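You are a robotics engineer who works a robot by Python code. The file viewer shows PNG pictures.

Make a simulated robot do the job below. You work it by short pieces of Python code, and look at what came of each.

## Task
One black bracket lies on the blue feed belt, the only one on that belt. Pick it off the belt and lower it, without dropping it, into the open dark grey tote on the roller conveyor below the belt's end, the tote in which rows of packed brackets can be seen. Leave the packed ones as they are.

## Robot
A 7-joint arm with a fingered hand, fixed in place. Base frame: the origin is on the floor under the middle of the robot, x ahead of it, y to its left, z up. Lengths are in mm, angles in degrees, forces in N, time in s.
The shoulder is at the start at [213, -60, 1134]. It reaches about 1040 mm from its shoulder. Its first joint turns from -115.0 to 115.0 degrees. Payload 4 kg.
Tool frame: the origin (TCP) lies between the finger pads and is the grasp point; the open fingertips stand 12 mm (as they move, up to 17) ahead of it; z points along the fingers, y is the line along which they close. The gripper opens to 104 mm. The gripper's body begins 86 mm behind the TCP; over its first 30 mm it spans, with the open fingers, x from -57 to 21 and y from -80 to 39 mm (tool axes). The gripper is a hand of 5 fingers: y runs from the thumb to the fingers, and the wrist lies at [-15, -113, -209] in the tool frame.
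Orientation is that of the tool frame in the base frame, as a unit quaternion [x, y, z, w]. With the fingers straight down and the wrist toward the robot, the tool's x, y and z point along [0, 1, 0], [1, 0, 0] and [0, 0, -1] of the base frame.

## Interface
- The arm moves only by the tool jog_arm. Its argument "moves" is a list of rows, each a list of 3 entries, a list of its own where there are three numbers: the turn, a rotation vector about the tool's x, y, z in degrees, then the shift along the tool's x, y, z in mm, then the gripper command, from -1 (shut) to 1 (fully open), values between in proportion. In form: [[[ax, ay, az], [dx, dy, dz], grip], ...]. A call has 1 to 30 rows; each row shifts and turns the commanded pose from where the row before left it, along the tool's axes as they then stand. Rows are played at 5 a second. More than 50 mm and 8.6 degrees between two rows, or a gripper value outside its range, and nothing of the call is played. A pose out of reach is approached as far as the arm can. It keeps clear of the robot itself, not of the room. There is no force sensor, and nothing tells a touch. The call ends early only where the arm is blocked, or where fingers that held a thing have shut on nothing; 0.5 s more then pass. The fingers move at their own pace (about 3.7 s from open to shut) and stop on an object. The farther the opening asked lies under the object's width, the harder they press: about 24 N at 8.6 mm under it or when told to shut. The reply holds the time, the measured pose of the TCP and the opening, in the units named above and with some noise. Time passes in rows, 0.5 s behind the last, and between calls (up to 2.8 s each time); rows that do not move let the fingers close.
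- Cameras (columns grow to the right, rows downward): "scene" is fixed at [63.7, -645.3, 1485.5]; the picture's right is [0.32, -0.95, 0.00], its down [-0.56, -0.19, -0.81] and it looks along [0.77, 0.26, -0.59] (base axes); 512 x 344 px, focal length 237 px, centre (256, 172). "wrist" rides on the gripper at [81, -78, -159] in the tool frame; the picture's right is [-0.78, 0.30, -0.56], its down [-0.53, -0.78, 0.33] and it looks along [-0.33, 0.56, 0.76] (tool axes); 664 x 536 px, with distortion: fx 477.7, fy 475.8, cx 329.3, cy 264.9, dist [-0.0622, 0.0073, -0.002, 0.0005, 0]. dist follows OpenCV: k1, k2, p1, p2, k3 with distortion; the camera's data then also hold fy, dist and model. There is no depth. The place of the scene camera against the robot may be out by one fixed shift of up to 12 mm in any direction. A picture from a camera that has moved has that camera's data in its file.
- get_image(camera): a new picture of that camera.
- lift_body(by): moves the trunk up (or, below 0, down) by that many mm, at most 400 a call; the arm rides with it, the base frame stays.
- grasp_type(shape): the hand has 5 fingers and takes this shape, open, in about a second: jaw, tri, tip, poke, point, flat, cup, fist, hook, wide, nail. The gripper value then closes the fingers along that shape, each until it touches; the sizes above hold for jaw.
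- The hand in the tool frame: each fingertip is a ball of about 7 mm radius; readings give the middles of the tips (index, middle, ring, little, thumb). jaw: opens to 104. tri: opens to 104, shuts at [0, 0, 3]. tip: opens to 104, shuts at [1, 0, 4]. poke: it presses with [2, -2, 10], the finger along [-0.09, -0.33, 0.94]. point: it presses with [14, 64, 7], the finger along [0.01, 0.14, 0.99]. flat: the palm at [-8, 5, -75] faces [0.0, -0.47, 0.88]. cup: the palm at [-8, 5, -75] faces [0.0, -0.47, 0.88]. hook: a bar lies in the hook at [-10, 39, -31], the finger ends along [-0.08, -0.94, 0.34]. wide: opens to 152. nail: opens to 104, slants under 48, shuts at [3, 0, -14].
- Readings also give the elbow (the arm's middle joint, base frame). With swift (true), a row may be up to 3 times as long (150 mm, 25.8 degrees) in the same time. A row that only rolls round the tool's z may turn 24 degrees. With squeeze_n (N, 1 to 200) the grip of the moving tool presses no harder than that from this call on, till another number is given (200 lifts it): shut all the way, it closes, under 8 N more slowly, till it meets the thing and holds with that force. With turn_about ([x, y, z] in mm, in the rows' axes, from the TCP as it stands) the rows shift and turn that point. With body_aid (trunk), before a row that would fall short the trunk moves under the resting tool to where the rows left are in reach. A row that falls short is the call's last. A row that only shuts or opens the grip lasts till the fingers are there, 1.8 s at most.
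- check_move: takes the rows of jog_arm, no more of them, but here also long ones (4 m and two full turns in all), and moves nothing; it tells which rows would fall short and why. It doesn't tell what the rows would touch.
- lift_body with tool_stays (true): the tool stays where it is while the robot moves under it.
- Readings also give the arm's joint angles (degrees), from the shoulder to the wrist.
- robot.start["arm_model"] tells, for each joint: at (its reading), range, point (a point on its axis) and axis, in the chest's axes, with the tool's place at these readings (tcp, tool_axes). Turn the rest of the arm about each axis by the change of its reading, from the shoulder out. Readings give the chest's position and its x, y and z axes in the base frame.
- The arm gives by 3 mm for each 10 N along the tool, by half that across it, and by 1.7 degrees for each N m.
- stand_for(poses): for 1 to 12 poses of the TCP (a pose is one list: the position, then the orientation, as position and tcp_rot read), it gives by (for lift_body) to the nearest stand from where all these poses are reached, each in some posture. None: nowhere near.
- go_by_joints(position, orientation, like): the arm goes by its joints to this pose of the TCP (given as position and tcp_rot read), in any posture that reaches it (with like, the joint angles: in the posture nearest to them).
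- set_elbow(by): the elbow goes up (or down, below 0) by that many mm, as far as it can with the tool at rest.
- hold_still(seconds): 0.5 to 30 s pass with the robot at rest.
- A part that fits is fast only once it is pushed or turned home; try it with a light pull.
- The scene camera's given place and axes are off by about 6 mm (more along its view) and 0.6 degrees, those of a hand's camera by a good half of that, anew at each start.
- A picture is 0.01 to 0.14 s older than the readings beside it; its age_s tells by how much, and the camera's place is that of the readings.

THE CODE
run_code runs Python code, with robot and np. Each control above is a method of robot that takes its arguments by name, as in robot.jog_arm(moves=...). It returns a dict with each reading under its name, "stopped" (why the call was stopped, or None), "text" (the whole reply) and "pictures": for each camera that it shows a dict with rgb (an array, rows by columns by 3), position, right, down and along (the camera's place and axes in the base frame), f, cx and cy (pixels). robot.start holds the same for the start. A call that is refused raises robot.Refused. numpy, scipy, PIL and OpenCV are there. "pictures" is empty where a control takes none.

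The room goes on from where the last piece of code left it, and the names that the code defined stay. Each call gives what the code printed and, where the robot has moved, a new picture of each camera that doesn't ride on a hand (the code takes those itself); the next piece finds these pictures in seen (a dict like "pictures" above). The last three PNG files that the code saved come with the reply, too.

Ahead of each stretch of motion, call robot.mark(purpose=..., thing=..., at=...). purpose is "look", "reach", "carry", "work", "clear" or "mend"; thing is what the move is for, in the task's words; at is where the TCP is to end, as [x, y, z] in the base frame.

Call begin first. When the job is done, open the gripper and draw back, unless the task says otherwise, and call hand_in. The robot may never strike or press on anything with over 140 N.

Request:
begin()

```text
The code runs in /workdir/runs/start0.
time: 0.0
position: [571.6, -192.6, 1299.0]
tcp_rot: [0.707, 0.707, 0.0, 0.0]
width: 103.7
shape: jaw
fingertips: [[6.0, 58.4, 3.4], [-10.5, 58.6, 4.5], [-27.8, 58.8, -0.8], [-42.8, 56.7, -19.0], [-0.2, -58.5, 2.9]]
joint angles: [25.3, -17.7, -4.1, 120.0, 22.3, 46.7, -40.4]
elbow: [131.6, -22.5, 1550.9]
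trunk travel left (down, up): [-669.0, 241.0]
chest position: [214.0, -1.0, 1134.5]
chest axes: [[1.0, -0.0002, -0.0006], [0.0002, 1.0, 0.0003], [0.0006, -0.0003, 1.0]]
at 0 s; pictures: scene
```

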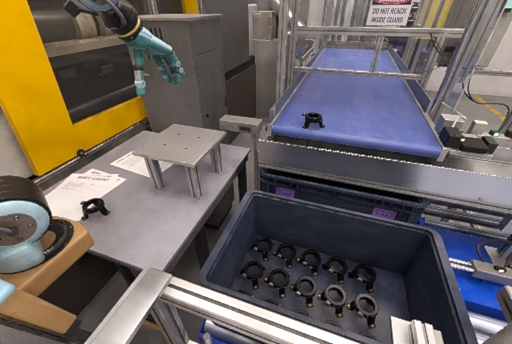

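```python
import numpy as np, cv2
from PIL import Image
print({k:v for k,v in robot.start.items() if k not in('pictures','text')})
s=robot.get_image(camera='scene'); w=robot.get_image(camera='wrist')
print(s['text']); print(w['text'])
S=s['pictures']['scene']; W=w['pictures']['wrist']
print({k:v for k,v in S.items() if k!='rgb'}); print({k:v for k,v in W.items() if k!='rgb'})
Image.fromarray(S['rgb']).resize((1536,1032),Image.LANCZOS).save('s.png')
Image.fromarray(W['rgb']).resize((1328,1072),Image.LANCZOS).save('w.png')
```

```text
{'stopped': None, 'time': 0.0, 'position': [571.6, -192.6, 1299.0], 'tcp_rot': [0.707, 0.707, 0.0, 0.0], 'width': 103.7, 'shape': 'jaw', 'fingertips': [[6.0, 58.4, 3.4], [-10.5, 58.6, 4.5], [-27.8, 58.8, -0.8], [-42.8, 56.7, -19.0], [-0.2, -58.5, 2.9]], 'joint angles': [25.3, -17.7, -4.1, 120.0, 22.3, 46.7, -40.4], 'elbow': [131.6, -22.5, 1550.9], 'trunk travel left (down, up)': [-669.0, 241.0], 'chest position': [214.0, -1.0, 1134.5], 'chest axes': [[1.0, -0.0002, -0.0006], [0.0002, 1.0, 0.0003], [0.0006, -0.0003, 1.0]], 'arm_model': {'at': [25.33, -17.69, -4.07, 120.01, 22.3, 46.73, -40.45], 'range': [[-112.0, 112.0], [-18.0, 155.0], [-147.0, 147.0], [2.0, 147.0], [-164.0, 164.0], [-115.0, 115.0], [-172.0, 172.0]], 'point': [[-0.6, -59.7, -99.5], [-0.6, -59.7, 0.5], [-35.6, -43.1, 121.7], [-84.1, -23.3, 416.5], [25.8, -85.0, 430.0], [244.4, -205.9, 375.4], [286.6, -205.9, 319.5]], 'axis': [[0.0006, -0.0003, -1.0], [0.4278, 0.9039, 0.0], [-0.2752, 0.1303, 0.9525], [0.4878, 0.8727, 0.0216], [0.855, -0.4727, -0.2134], [0.5182, 0.7609, 0.3905], [0.6022, -0.0004, -0.7983]], 'slides': [False, False, False, False, False, False, False], 'tcp': [358.0, -191.0, 166.2], 'tool_axes': [[0.0003, 1.0, -0.0002], [1.0, -0.0003, 0.0005], [0.0005, -0.0002, -1.0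]]}}
taken
taken
{'position': array([  63.7, -645.3, 1485.5]), 'right': array([ 0.3243, -0.946 ,  0.    ]), 'down': array([-0.5558, -0.1905, -0.8092]), 'along': array([ 0.7654,  0.2624, -0.5876]), 'f': 237.0, 'cx': 256.0, 'cy': 172.0, 'age_s': 0.04}
{'position': array([ 494. , -109.3, 1456.7]), 'right': array([ 0.2961, -0.7761,  0.5568]), 'down': array([-0.7779, -0.5342, -0.3309]), 'along': array([ 0.5542, -0.3352, -0.7619]), 'f': 477.7, 'cx': 329.3, 'cy': 264.9, 'fy': 475.8, 'dist': array([-0.0622,  0.0073, -0.002 ,  0.0005,  0.    ]), 'model': 'radial', 'age_s': 0.035}
at 0 s; pictures: s.png, w.png
```

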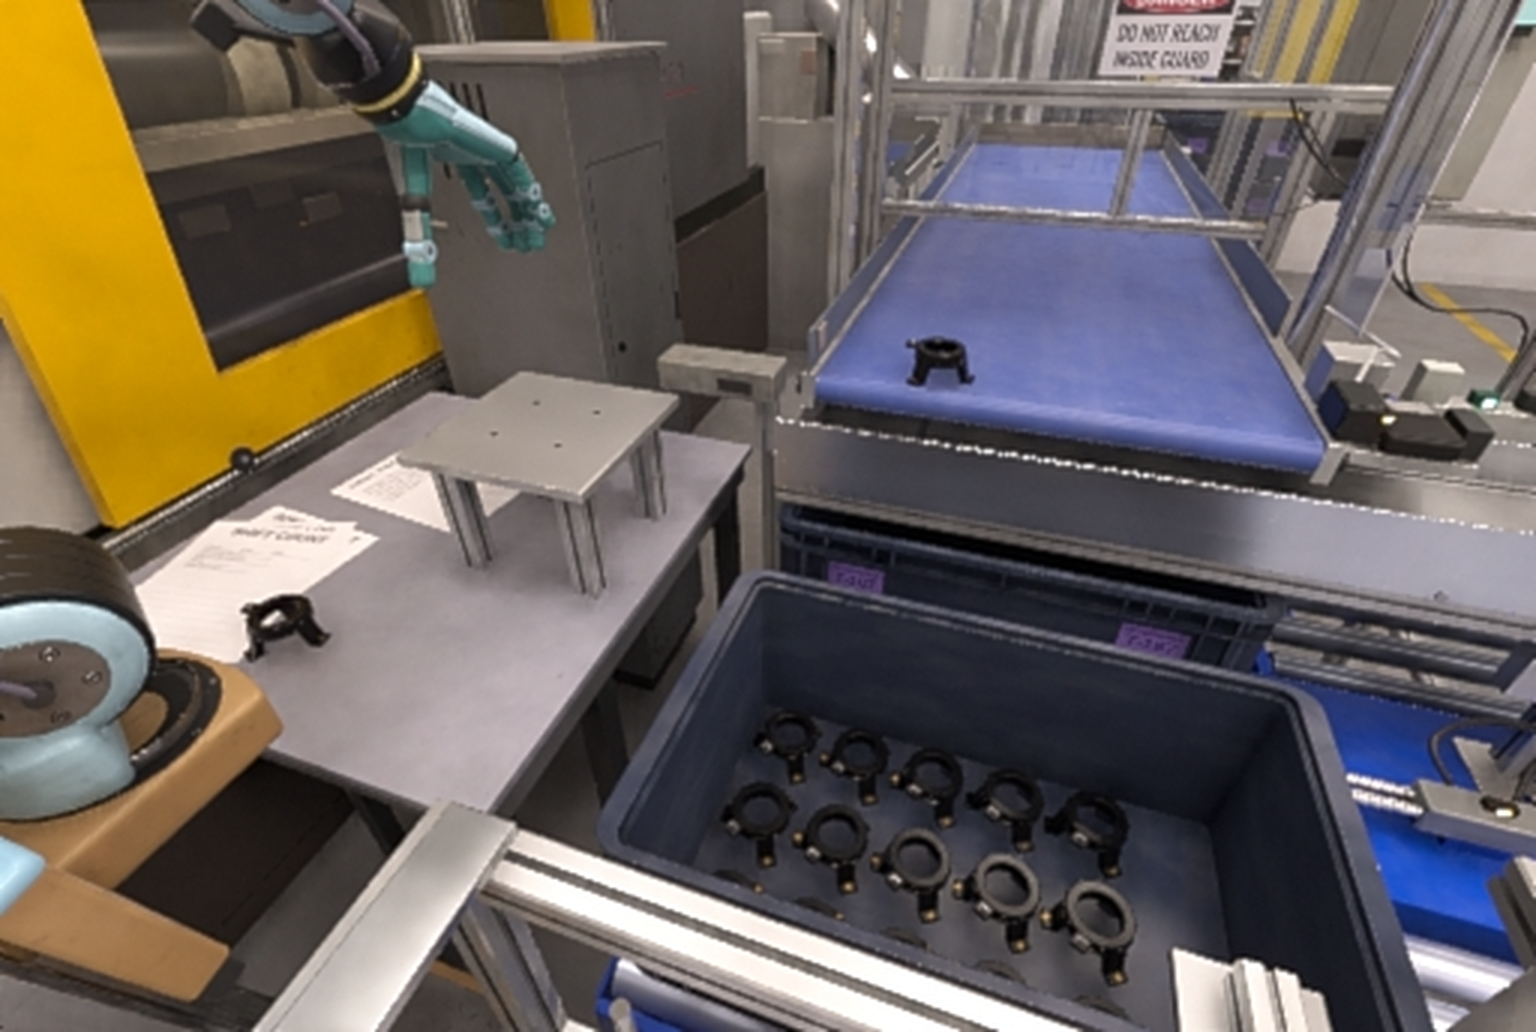

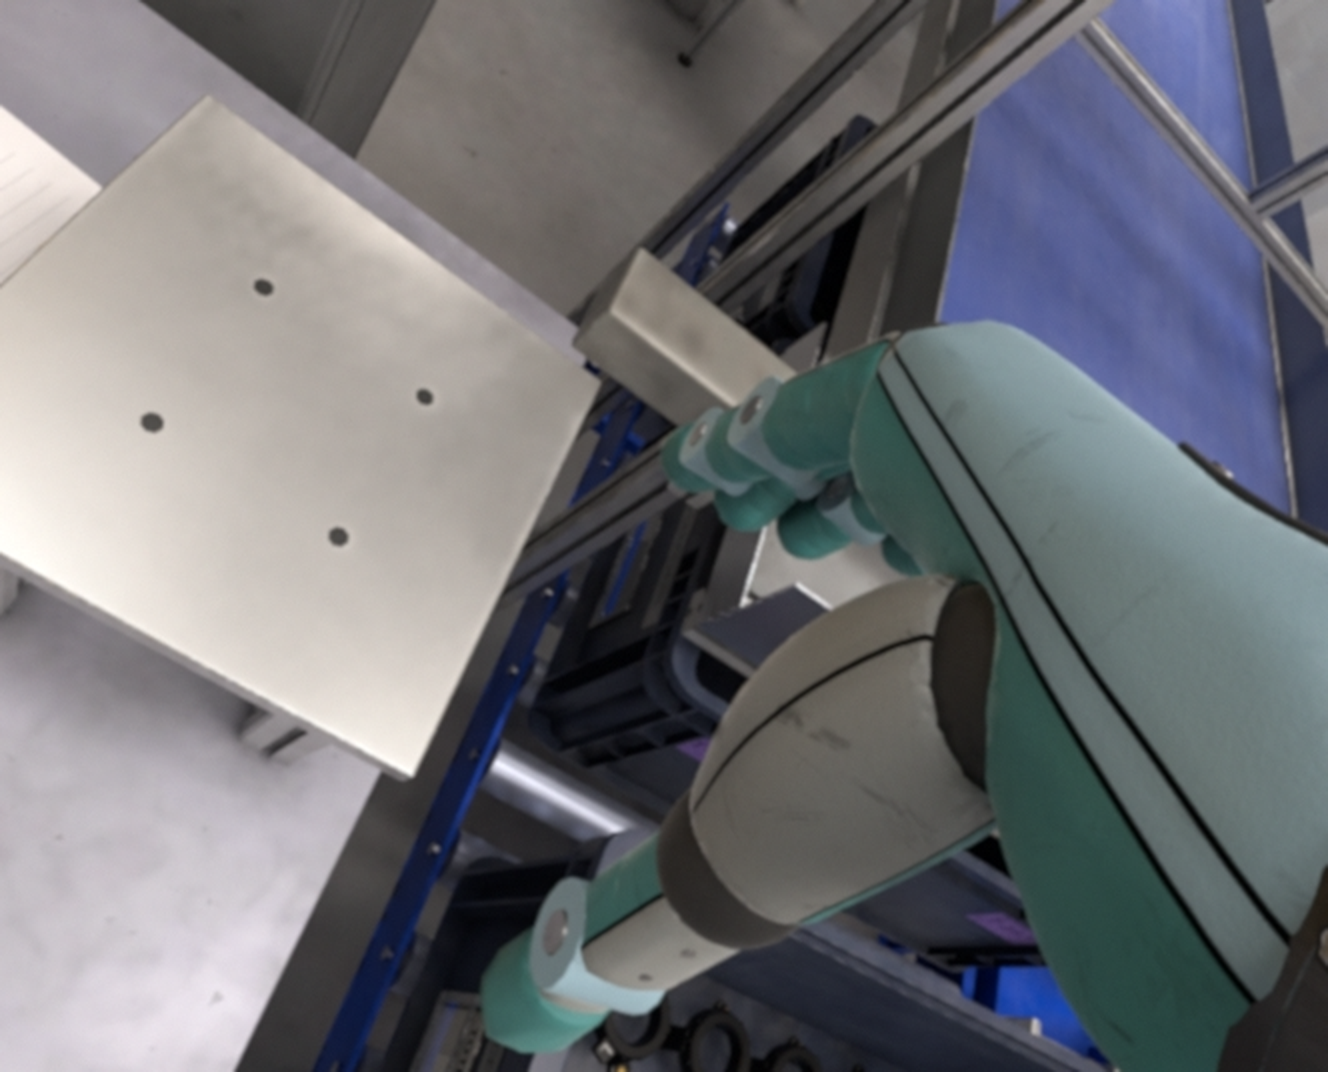

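```python
from scipy.spatial.transform import Rotation as Rot
def ray(C,u,v):
    if 'dist' in C:
        K=np.array([[C['f'],0,C['cx']],[0,C['fy'],C['cy']],[0,0,1]])
        x,y=cv2.undistortPoints(np.array([[[u,v]]],float),K,np.array(C['dist'])).ravel()
    else: x,y=(u-C['cx'])/C['f'],(v-C['cy'])/C['f']
    d=x*np.array(C['right'])+y*np.array(C['down'])+np.array(C['along'])
    return np.array(C['position'],float),d/np.linalg.norm(d)
def proj(C,P):
    P=np.atleast_2d(np.array(P,float))-C['position']
    Q=np.c_[P@C['right'],P@C['down'],P@C['along']]
    if 'dist' in C:
        K=np.array([[C['f'],0,C['cx']],[0,C['fy'],C['cy']],[0,0,1]])
        return cv2.projectPoints(Q,np.zeros(3),np.zeros(3),K,np.array(C['dist']))[0].reshape(-1,2)
    return np.c_[Q[:,0]/Q[:,2]*C['f']+C['cx'],Q[:,1]/Q[:,2]*C['f']+C['cy']]
def tri(*rs):
    A=np.zeros((3,3));b=np.zeros(3)
    for o,d in rs:
        M=np.eye(3)-np.outer(d,d);A+=M;b+=M@o
    p=np.linalg.solve(A,b)
    return p.round(1),[round(float(np.linalg.norm(np.cross(p-o,d))),1) for o,d in rs]
def onz(C,u,v,z):
    o,d=ray(C,u,v);return (o+d*(z-o[2])/d[2]).round(1)
def crop(C,box,sc,name,gamma=1.0):
    im=C['rgb'][box[1]:box[3],box[0]:box[2]]
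    im=(255*(im/255.)**gamma).astype(np.uint8)
    Image.fromarray(im).resize((im.shape[1]*sc,im.shape[0]*sc),Image.BICUBIC).save(name)
S0,W0=S,W
pairs={'hole1':((536,402),(263,287)),'hole2':((597,412),(424,397)),'hole3':((494,433),(152,422)),'hole4':((557,445),(338,537)),
'c_far':((521,372),(210,96)),'c_right':((678,396),(601,380)),'c_near':((582,492),(411,775)),
'sensor_box_a':((675,344),(641,250)),'sensor b':((657,358),(611,311))}
for k,(a,b) in pairs.items():
    print(k,tri(ray(S,(a[0]+.5)/3-.5,(a[1]+.5)/3-.5),ray(W,(b[0]+.5)/2-.5,(b[1]+.5)/2-.5)))
imgs=[robot.get_image(camera='scene')['pictures']['scene']['rgb'].astype(float) for i in range(6)]
SA=dict(S);SA['rgb']=np.mean(imgs,0).astype(np.uint8)
crop(SA,(260,85,360,160),12,'a.png',0.7)
crop(SA,(190,180,490,344),5,'b.png',0.6)
crop(SA,(230,0,512,190),5,'c.png',0.9)
```

```text
hole1 (array([ 790.9,  -52.7, 1036.9]), [6.1, 6.1])
hole2 (array([ 792. , -146.8, 1036.1]), [6.7, 6.7])
hole3 (array([ 696.6,  -53.4, 1039.2]), [6.3, 6.3])
hole4 (array([ 696.1, -146.5, 1039. ]), [6.2, 6.2])
c_far (array([ 873. ,   27.8, 1034.6]), [5.1, 5.1])
c_right (array([ 875.4, -228.6, 1033.9]), [5.6, 5.6])
c_near (array([ 615.7, -228.4, 1037.4]), [7.3, 7.3])
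sensor_box_a (array([ 931.5, -202.4, 1084.6]), [5.8, 5.8])
sensor b (array([ 873.8, -202.3, 1087.1]), [5.8, 5.8])
at 0 s; pictures: a.png, b.png, c.png
```

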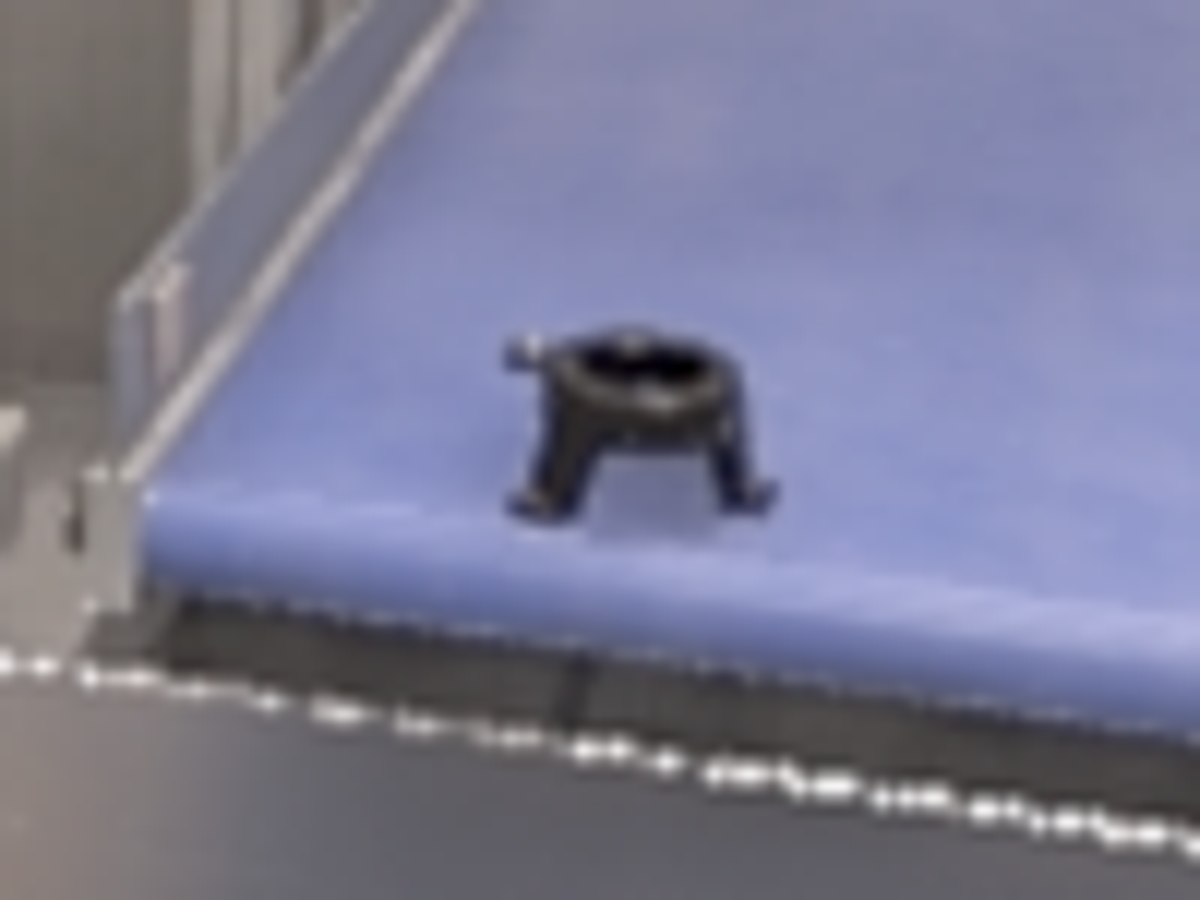

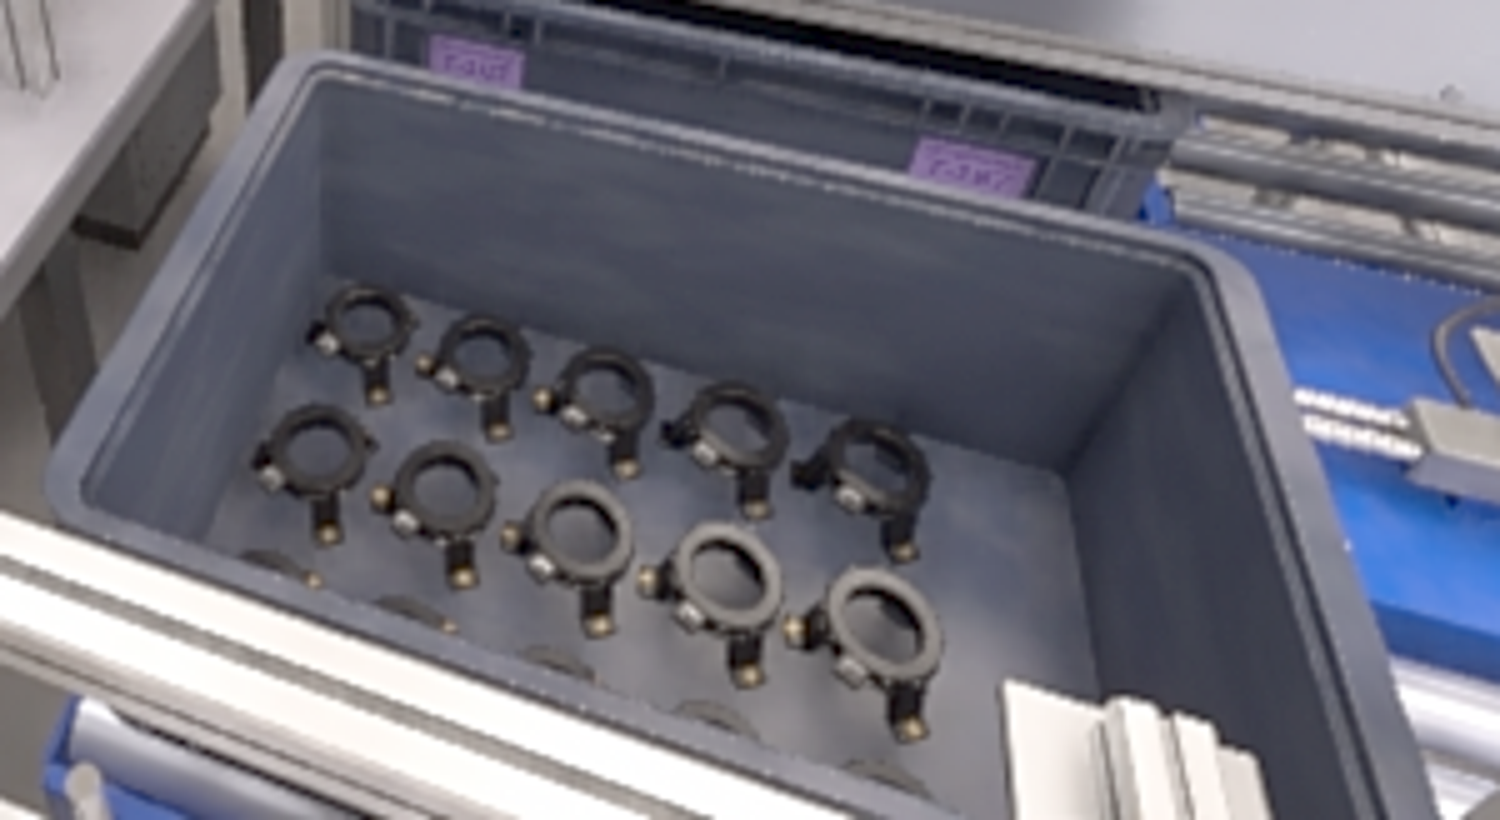

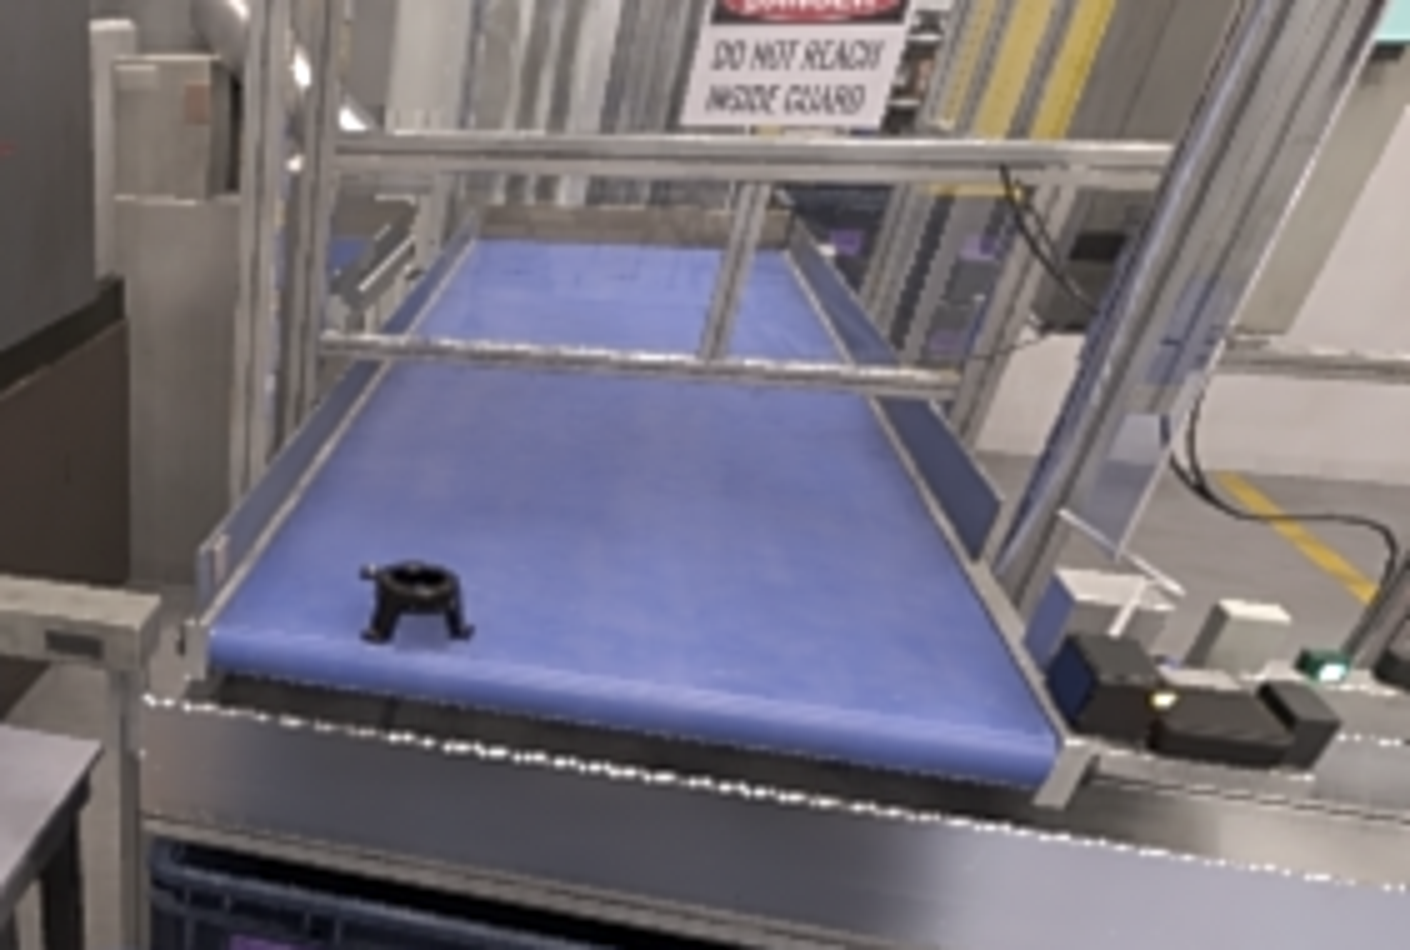

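```python
def sp(u,v,sc=3,o=(0,0)): return ((u+.5)/sc-.5+o[0],(v+.5)/sc-.5+o[1])
def plane(C,a,b):
    o,d1=ray(C,*a);_,d2=ray(C,*b);n=np.cross(d1,d2);return o,n/np.linalg.norm(n)
def hit(r,pl):
    o,d=r;return (o+d*((pl[0]-o)@pl[1])/(d@pl[1])).round(1)
def line(name,sa,sb,wa,wb):
    pl=plane(W0,sp(*wa,2),sp(*wb,2))
    print(name,hit(ray(S0,*sp(*sa)),pl),hit(ray(S0,*sp(*sb)),pl))
line('belt left',(820,378),(925,222),(975,120),(943,320))
line('belt right',(1325,445),(1212,240),(1228,0),(1290,510))
print('guard T',tri(ray(S0,*sp(1118,214)),ray(W0,*sp(1255,208,2))))
line('tote far rim',(780,572),(1290,690),(800,925),(1085,1065))
print('label',tri(ray(S0,*sp(1122,623)),ray(W0,*sp(968,912,2))))
for z in (1020,1040,1060,1080):
    print(z,'feet',onz(S0,*sp(540,510,12,(260,85)),z),onz(S0,*sp(750,505,12,(260,85)),z),'ring',onz(S0,*sp(640,365,12,(260,85)),z+40))
for z in (800,850,900):
    print(z,[onz(S0,*sp(*p),z) for p in [(745,570),(1315,692),(595,845),(1430,1030)]])
crop(W0,(230,420,664,536),4,'a.png',0.6)
crop(W0,(230,150,500,420),5,'b.png',0.7)
```

```text
belt left [ 894.5 -430.7 1087.9] [1824.3 -424.4 1070. ]
belt right [ 1010.5 -1048.6  1040.3] [ 2046.4 -1068.6  1029.4]
guard T (array([1578.2, -801.5, 1158.4]), [10.5, 10.5])
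tote far rim [ 660.  -454.3  952.5] [ 673.4 -980.5  934.4]
label (array([ 804.7, -844.8,  835.2]), [24.2, 24.2])
1020 feet [1068.8 -532.9 1020. ] [1098.9 -607.4 1020. ] ring [1121.9 -557.3 1060. ]
1040 feet [1025.6 -537.8 1040. ] [1054.4 -609.  1040. ] ring [1072.2 -561.5 1080. ]
1060 feet [ 982.4 -542.6 1060. ] [1009.9 -610.6 1060. ] ring [1022.4 -565.6 1100. ]
1080 feet [ 939.2 -547.4 1080. ] [ 965.4 -612.3 1080. ] ring [ 972.7 -569.7 1120. ]
800 [array([ 818.1, -348.9,  800. ]), array([  828.4, -1090.5,   800. ]), array([ 370.2, -355.6,  800. ]), array([  453.3, -1086.8,   800. ])]
850 [array([ 763.1, -370.5,  850. ]), array([  772.6, -1058. ,   850. ]), array([ 347.8, -376.8,  850. ]), array([  424.9, -1054.6,   850. ])]
900 [array([ 708. , -392.2,  900. ]), array([  716.8, -1025.5,   900. ]), array([ 325.5, -397.9,  900. ]), array([  396.5, -1022.4,   900. ])]
at 0 s; pictures: a.png, b.png
```

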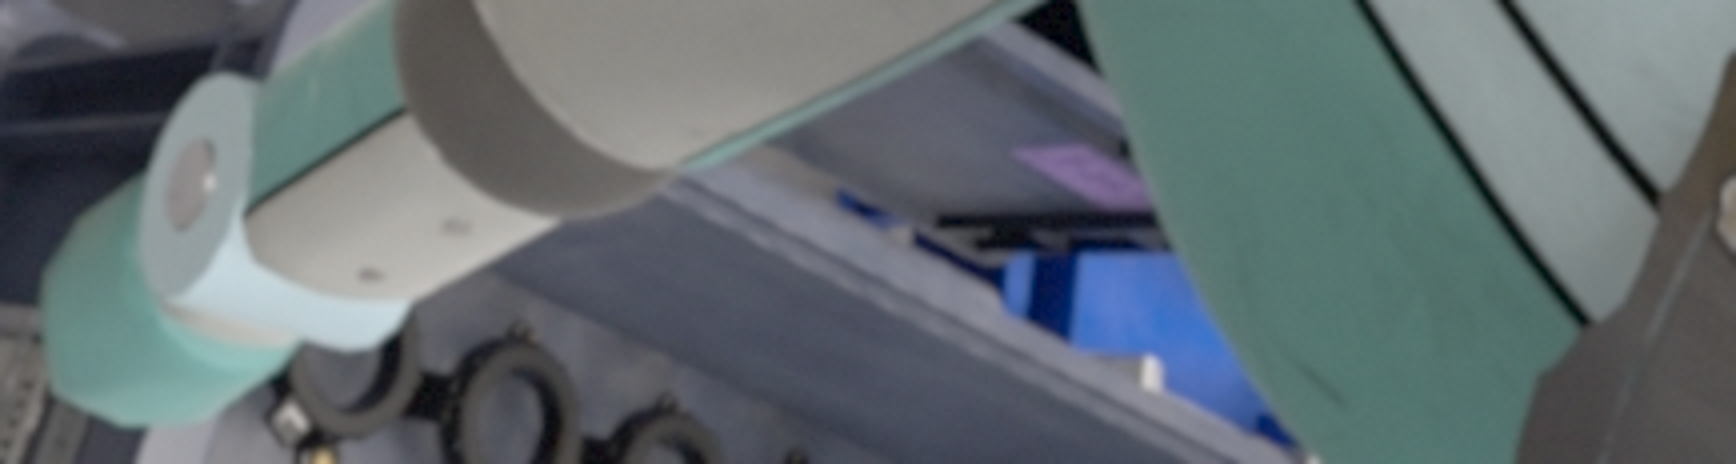

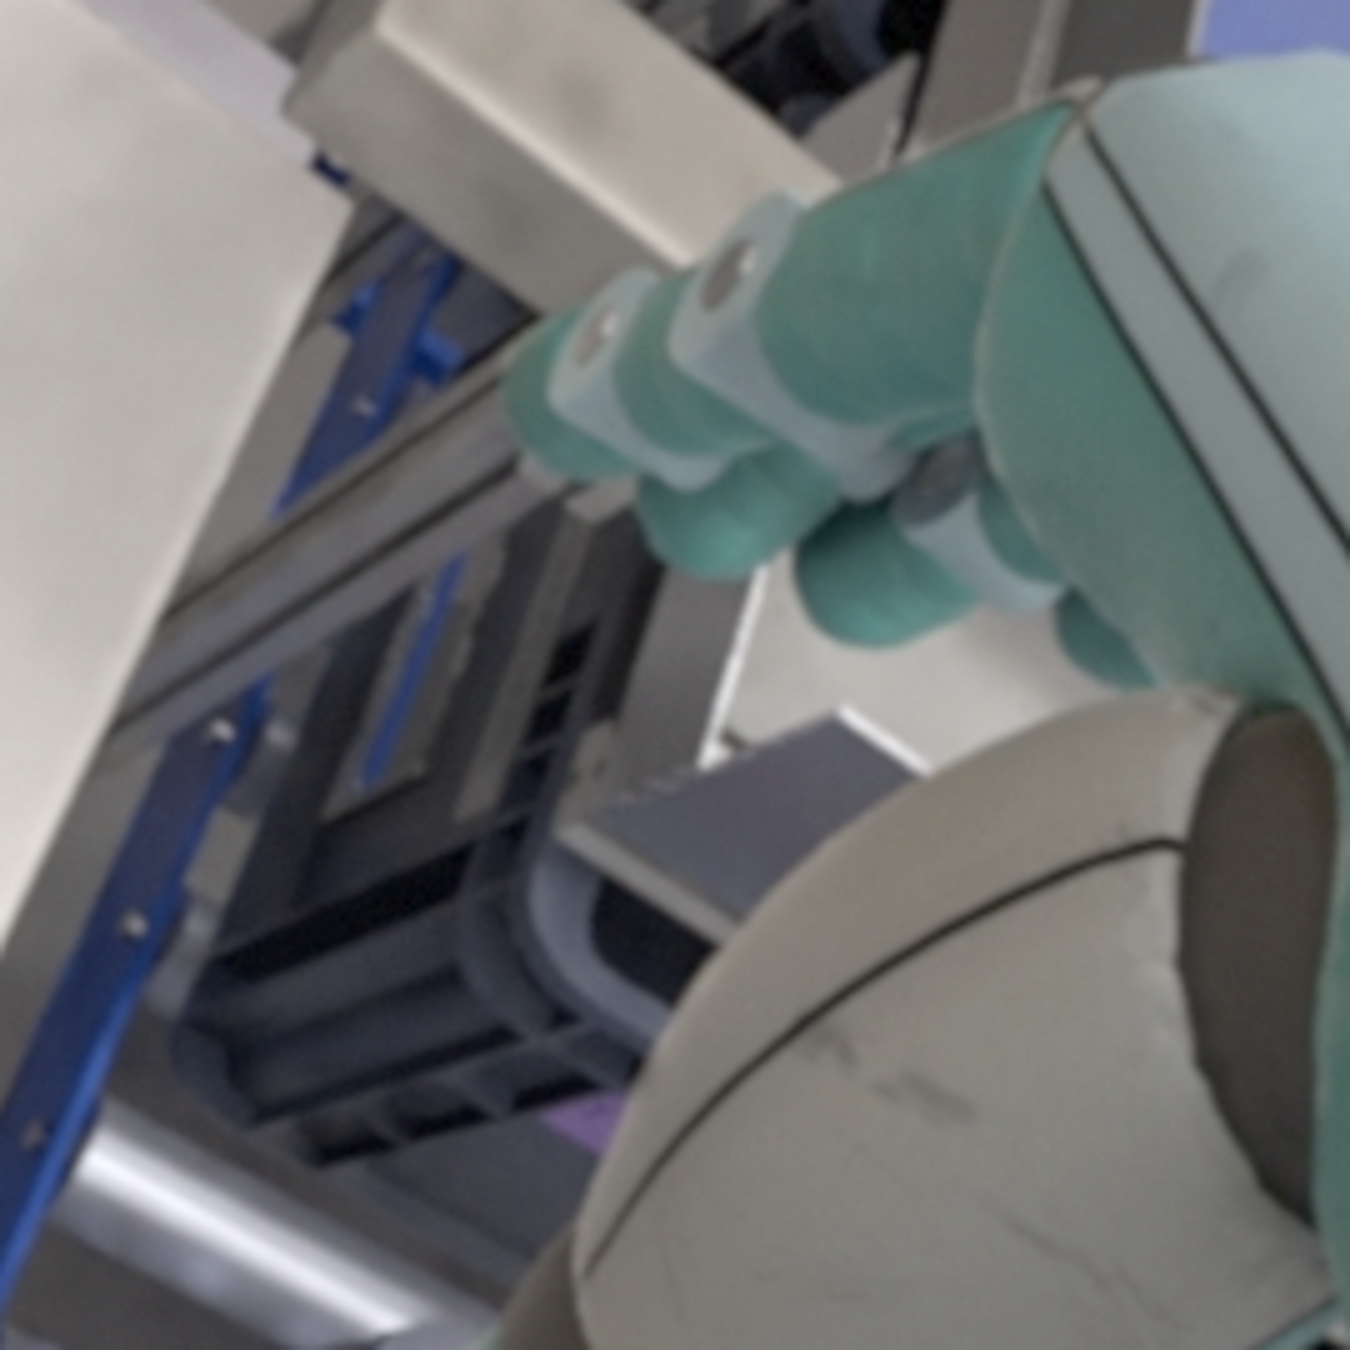

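```python
sb=lambda u,v: sp(u,v,5,(190,180))
wa=lambda u,v: sp(u,v,4,(230,420))
print('clip1',tri(ray(S0,*sb(328,342)),ray(W0,*wa(291,422))))
print('ring2',tri(ray(S0,*sb(485,350)),ray(W0,*wa(520,425))))
for z in (680,700,720,740,760):
    print(z,'corner',onz(S0,*sb(1065,470),z),onz(S0,*sb(1100,690),z),onz(S0,*sb(322,275),z),onz(S0,*sb(215,530),z))
    print('   feet',[tuple(onz(S0,*sb(*p),z)[:2]) for p in [(377,397),(498,432),(625,467),(757,508),(903,550),(911,727),(795,628)]])
    print('   rings',[tuple(onz(S0,*sb(*p),z+40)[:2]) for p in [(368,318),(880,462),(885,620),(880,800)]])
for z in (1000,1100,1200):
    print(z,'rail',[tuple(onz(S0,*sp(*p),z)[:2]) for p in [(520,828),(1060,1025),(440,800),(1172,950),(1235,962),(1322,1000)]])
q0=[0.7071,0.7071,0,0]
for P in ([960,-570,1110],[550,-900,750],[550,-900,1100]):
    print(P,robot.stand_for(poses=[P+q0])['text'])
print(robot.stand_for(poses=[P+q0 for P in ([960,-570,1110],[550,-900,750],[550,-900,1100])])['text'])
```

```text
clip1 (array([ 549.2, -488.3,  807.1]), [15.7, 15.7])
ring2 (array([ 581. , -589.4,  801.4]), [14.5, 14.5])
680 corner [ 691.  -993.9  680. ] [ 534.6 -992.6  680. ] [ 682.8 -424.1  680. ] [ 449.3 -426.9  680. ]
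   feet [(np.float64(586.1), np.float64(-502.8)), (np.float64(587.1), np.float64(-597.1)), (np.float64(589.6), np.float64(-690.8)), (np.float64(588.4), np.float64(-783.4)), (np.float64(589.7), np.float64(-879.8)), (np.float64(473.7), np.float64(-879.6)), (np.float64(511.7), np.float64(-810.9))]
   rings [(np.float64(624.2), np.float64(-482.7)), (np.float64(624.7), np.float64(-855.8)), (np.float64(512.6), np.float64(-855.6)), (np.float64(408.4), np.float64(-849.8))]
700 corner [ 675.4 -985.2  700. ] [ 522.9 -984.   700. ] [ 667.4 -429.6  700. ] [ 439.7 -432.3  700. ]
   feet [(np.float64(573.1), np.float64(-506.3)), (np.float64(574.1), np.float64(-598.3)), (np.float64(576.5), np.float64(-689.7)), (np.float64(575.4), np.float64(-780.0)), (np.float64(576.6), np.float64(-874.0)), (np.float64(463.6), np.float64(-873.7)), (np.float64(500.6), np.float64(-806.8))]
   rings [(np.float64(609.6), np.float64(-487.0)), (np.float64(610.1), np.float64(-850.3)), (np.float64(500.9), np.float64(-850.1)), (np.float64(399.4), np.float64(-844.4))]
720 corner [ 659.8 -976.6  720. ] [ 511.2 -975.4  720. ] [ 652.  -435.1  720. ] [ 430.2 -437.7  720. ]
   feet [(np.float64(560.1), np.float64(-509.8)), (np.float64(561.1), np.float64(-599.5)), (np.float64(563.4), np.float64(-688.6)), (np.float64(562.3), np.float64(-776.5)), (np.float64(563.6), np.float64(-868.2)), (np.float64(453.4), np.float64(-867.9)), (np.float64(489.4), np.float64(-802.7))]
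   rings [(np.float64(594.9), np.float64(-491.2)), (np.float64(595.4), np.float64(-844.8)), (np.float64(489.2), np.float64(-844.6)), (np.float64(390.4), np.float64(-839.1))]
740 corner [ 644.3 -967.9  740. ] [ 499.5 -966.8  740. ] [ 636.6 -440.6  740. ] [ 420.6 -443.2  740. ]
   feet [(np.float64(547.2), np.float64(-513.4)), (np.float64(548.1), np.float64(-600.7)), (np.float64(550.4), np.float64(-687.4)), (np.float64(549.3), np.float64(-773.1)), (np.float64(550.5), np.float64(-862.3)), (np.float64(443.2), np.float64(-862.1)), (np.float64(478.3), np.float64(-798.6))]
   rings [(np.float64(580.3), np.float64(-495.5)), (np.float64(580.7), np.float64(-839.3)), (np.float64(477.4), np.float64(-839.1)), (np.float64(381.4), np.float64(-833.7))]
760 corner [ 628.7 -959.3  760. ] [ 487.8 -958.1  760. ] [ 621.3 -446.1  760. ] [ 411.  -448.6  760. ]
   feet [(np.float64(534.2), np.float64(-516.9)), (np.float64(535.1), np.float64(-601.9)), (np.float64(537.3), np.float64(-686.3)), (np.float64(536.3), np.float64(-769.7)), (np.float64(537.4), np.float64(-856.5)), (np.float64(433.0), np.float64(-856.3)), (np.float64(467.2), np.float64(-794.4))]
   rings [(np.float64(565.7), np.float64(-499.7)), (np.float64(566.1), np.float64(-833.8)), (np.float64(465.7), np.float64(-833.6)), (np.float64(372.4), np.float64(-828.4))]
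1000 rail [(np.float64(274.4), np.float64(-382.1)), (np.float64(272.4), np.float64(-754.0)), (np.float64(274.0), np.float64(-312.1)), (np.float64(338.1), np.float64(-820.5)), (np.float64(343.3), np.float64(-856.9)), (np.float64(336.9), np.float64(-902.6))]
1100 rail [(np.float64(231.0), np.float64(-436.3)), (np.float64(229.4), np.float64(-731.6)), (np.float64(230.7), np.float64(-380.7)), (np.float64(281.6), np.float64(-784.4)), (np.float64(285.7), np.float64(-813.3)), (np.float64(280.7), np.float64(-849.6))]
1200 rail [(np.float64(187.6), np.float64(-490.5)), (np.float64(186.4), np.float64(-709.2)), (np.float64(187.4), np.float64(-449.4)), (np.float64(225.1), np.float64(-748.3)), (np.float64(228.1), np.float64(-769.7)), (np.float64(224.4), np.float64(-796.6))]
[960, -570, 1110] by: None
[550, -900, 750] by: None
[550, -900, 1100] by: None
by: None
at 0 s; pictures: scene
```

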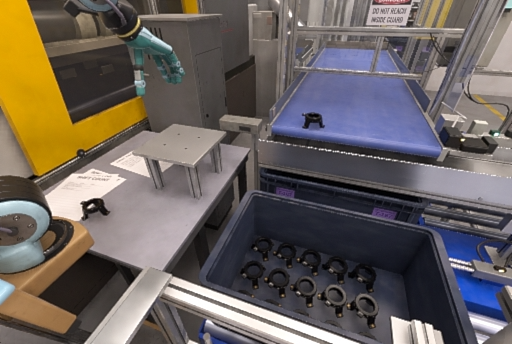

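```python
AM=robot.start['arm_model']
def fk(q,chest=(214,-1,1134.5)):
    R=np.eye(3);t=np.zeros(3);pts=[]
    for i in range(7):
        p=np.array(AM['point'][i]);a=np.array(AM['axis'][i]);a/=np.linalg.norm(a)
        pts.append(R@p+t+chest)
        Ri=Rot.from_rotvec(a*np.radians(q[i]-AM['at'][i])).as_matrix()
        t=t+R@(p-Ri@p);R=R@Ri
    return R@np.array(AM['tcp'])+t+chest,R@np.array(AM['tool_axes']).T,np.array(pts)
R0=Rot.from_matrix(np.array([[0,1,0],[1,0,0],[0,0,-1.]]).T)
def ori(yaw,tilt,roll=0):
    return Rot.from_euler('z',yaw,degrees=True)*R0*Rot.from_euler('x',-tilt,degrees=True)*Rot.from_euler('y',roll,degrees=True)
print(ori(0,20).as_matrix().round(2))
for P,yaws in (([965,-570,1115],(-10,-25,-40,-55,-70)),([520,-915,790],(-30,-50,-70,-90)),([420,-915,790],(-30,-50,-70,-90))):
    for tilt in (0,10,20,30):
        print(P,tilt,[(y,robot.stand_for(poses=[P+list(map(float,ori(y,tilt).as_quat()))])['by']) for y in yaws])
```

```text
[[ 0.    0.94  0.34]
 [ 1.    0.    0.  ]
 [ 0.    0.34 -0.94]]
[965, -570, 1115] 0 [(-10, None), (-25, None), (-40, None), (-55, None), (-70, None)]
[965, -570, 1115] 10 [(-10, None), (-25, None), (-40, None), (-55, None), (-70, None)]
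[965, -570, 1115] 20 [(-10, None), (-25, 0.0), (-40, 0.0), (-55, 0.0), (-70, None)]
[965, -570, 1115] 30 [(-10, 0.0), (-25, 0.0), (-40, 0.0), (-55, 0.0), (-70, 0.0)]
[520, -915, 790] 0 [(-30, None), (-50, None), (-70, None), (-90, None)]
[520, -915, 790] 10 [(-30, None), (-50, None), (-70, -100.0), (-90, -200.0)]
[520, -915, 790] 20 [(-30, None), (-50, -200.0), (-70, -200.0), (-90, -200.0)]
[520, -915, 790] 30 [(-30, None), (-50, -200.0), (-70, -200.0), (-90, -200.0)]
[420, -915, 790] 0 [(-30, None), (-50, None), (-70, None), (-90, -100.0)]
[420, -915, 790] 10 [(-30, None), (-50, -100.0), (-70, -100.0), (-90, -100.0)]
[420, -915, 790] 20 [(-30, None), (-50, -100.0), (-70, -200.0), (-90, -200.0)]
[420, -915, 790] 30 [(-30, None), (-50, -200.0), (-70, -200.0), (-90, -200.0)]
at 0 s; pictures: scene
```

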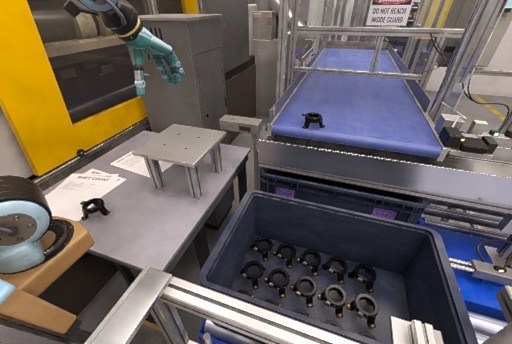

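```python
from scipy.spatial.transform import Slerp
from scipy.interpolate import CubicSpline, PchipInterpolator
last=robot.start
def pose(r=None):
    r=r or last
    return np.array(r['position'],float),Rot.from_quat(r['tcp_rot'])
def rows_from(ps,Rs,g):
    rows=[]
    for i in range(1,len(ps)):
        rv=(Rs[i-1].inv()*Rs[i]).as_rotvec(degrees=True)
        d=Rs[i-1].inv().apply(ps[i]-ps[i-1])
        gi=g if np.isscalar(g) else g[i-1]
        rows.append([[float(x) for x in rv],[float(x) for x in d],float(gi)])
    return rows
def path(wps,g,n,start=None):
    p0,Ra=start or pose()
    P=np.array([p0]+[np.array(w[0],float) for w in wps]);Rs=Rot.concatenate([Ra]+[w[1] for w in wps])
    seg=[max(np.linalg.norm(P[i+1]-P[i]),5*np.degrees((Rs[i].inv()*Rs[i+1]).magnitude()),1e-3) for i in range(len(P)-1)]
    s=np.r_[0,np.cumsum(seg)];s/=s[-1]
    t=np.linspace(0,1,n+1);u=np.clip(0.25*t+0.75*(1-np.cos(np.pi*t))/2,0,1)
    ps=PchipInterpolator(s,P)(u);Rr=Slerp(s,Rs)(u)
    return rows_from(ps,Rr,g)
def show(r):
    for k in ('stopped','time','position','tcp_rot','width','shape','fingertips','joint angles','elbow','chest position'): print(k,r.get(k))
def go(rows,**kw):
    global last
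    last=robot.jog_arm(moves=rows,**kw);show(last);return last
def wpic(n=4,cam='wrist'):
    L=[robot.get_image(camera=cam)['pictures'][cam] for i in range(n)]
    C=dict(L[-1]);C['rgb']=np.mean([l['rgb'].astype(float) for l in L],0).astype(np.uint8)
    for k in ('position','right','down','along'): C[k]=np.mean([l[k] for l in L],0)
    return C
rows=path([([740,-400,1295],ori(-24,9))],1,11)
print(np.round([[np.linalg.norm(r[0]),np.linalg.norm(r[1])] for r in rows],1))
print(robot.check_move(moves=rows)['text'])
print('table leg foot',tri(ray(S0,*sp(592,595)),ray(W0,*sp(275,760,2))))
for z in (860,890):print(z,[onz(S0,*sp(*p),z) for p in [(265,755),(490,818),(750,447)]])
for z in (980,1020):print(z,[onz(S0,*sp(*p),z) for p in [(245,675),(282,725),(0,880)]])
```

```text
[[ 1.  10.1]
 [ 1.7 17.9]
 [ 2.4 24.7]
 [ 2.9 30.1]
 [ 3.2 33.4]
 [ 3.3 34.6]
 [ 3.2 33.4]
 [ 2.9 30.1]
 [ 2.4 24.7]
 [ 1.7 17.9]
 [ 1.  10.1]]
every row is in reach
fingertips at the last pose, as now bent (base frame): [[796.0, -417.0, 1302.0], [790.0, -433.0, 1301.0], [782.0, -448.0, 1305.0], [772.0, -460.0, 1324.0], [688.0, -375.0, 1285.0]]
table leg foot (array([ 636.2, -198.2,  856.4]), [7.8, 7.8])
860 [array([318.3, -12. , 860. ]), array([ 334.6, -273.5,  860. ]), array([1063. , -267.9,  860. ])]
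890 [array([306.1, -42.3, 890. ]), array([ 321.6, -291.3,  890. ]), array([1015., -286.,  890.])]
980 [array([329.1, -41.1, 980. ]), array([ 297.1, -121.2,  980. ]), array([129.8, -45.1, 980. ])]
1020 [array([ 308.1,  -88.9, 1020. ]), array([ 278.7, -162.7, 1020. ]), array([ 124.6,  -92.5, 1020. ])]
at 0 s; pictures: scene
```

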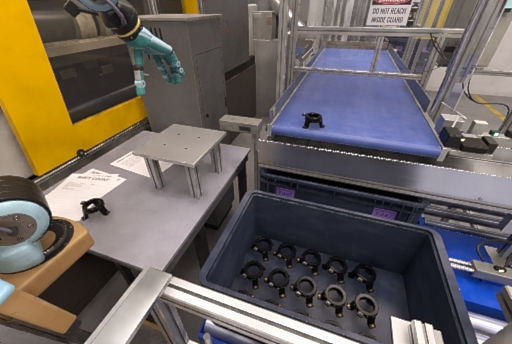

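```python
p_s,R_s=pose(robot.start)
CT={k:R_s.inv().apply(W0[k]) for k in('right','down','along')};CT['position']=R_s.inv().apply(W0['position']-p_s)
print(CT)
def camat(p,R):
    C=dict(W0)
    for k in('right','down','along'):C[k]=R.apply(CT[k])
    C['position']=R.apply(CT['position'])+p;return C
for p,R in [([740,-400,1295],ori(-24,9)),([770,-430,1290],ori(-28,12)),([800,-460,1280],ori(-32,14)),([860,-510,1250],ori(-35,18)),([910,-540,1210],ori(-35,20))]:
    print(p,(2*proj(camat(np.array(p),R),[[965,-570,1115],[520,-915,760],[566,-833,800],[620,-960,760]])).round())
```

```text
{'right': array([-0.7761,  0.2961, -0.5568]), 'down': array([-0.5342, -0.7779,  0.3309]), 'along': array([-0.3352,  0.5542,  0.7619]), 'position': array([  83.3,  -77.6, -157.7])}
[740, -400, 1295] [[ 656.  445.]
 [ 804. 1232.]
 [ 753. 1190.]
 [ 819. 1088.]]
[770, -430, 1290] [[ 579.  478.]
 [ 791. 1270.]
 [ 736. 1237.]
 [ 796. 1118.]]
[800, -460, 1280] [[ 513.  507.]
 [ 787. 1300.]
 [ 728. 1277.]
 [ 783. 1139.]]
[860, -510, 1250] [[ 445.  606.]
 [ 806. 1443.]
 [ 743. 1438.]
 [ 787. 1254.]]
[910, -540, 1210] [[ 462.  691.]
 [ 862. 1597.]
 [ 797. 1609.]
 [ 832. 1375.]]
at 0 s; pictures: none, as the robot has not moved
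```

```python
robot.mark(purpose='reach',thing='black bracket on the blue feed belt',at=[800,-460,1280])
go(path([([800,-460,1280],ori(-32,14))],1,13))
W1=wpic();S1=wpic(cam='scene')
crop(W1,(0,0,664,536),2,'w.png')
crop(W1,(190,190,330,320),8,'a.png',0.55)
```

```text
stopped None
time 3.4
position [802.3, -459.3, 1279.2]
tcp_rot [0.868, 0.481, 0.059, 0.107]
width 103.7
shape jaw
fingertips [[6.0, 58.4, 3.4], [-10.5, 58.6, 4.5], [-27.8, 58.8, -0.8], [-42.8, 56.7, -19.0], [-0.2, -58.5, 2.9]]
joint angles [26.3, 19.6, -13.4, 86.7, 19.9, 24.2, -19.2]
elbow [370.0, -143.7, 1523.4]
chest position [214.4, -1.4, 1134.4]
at 3 s; pictures: scene, w.png, a.png
```

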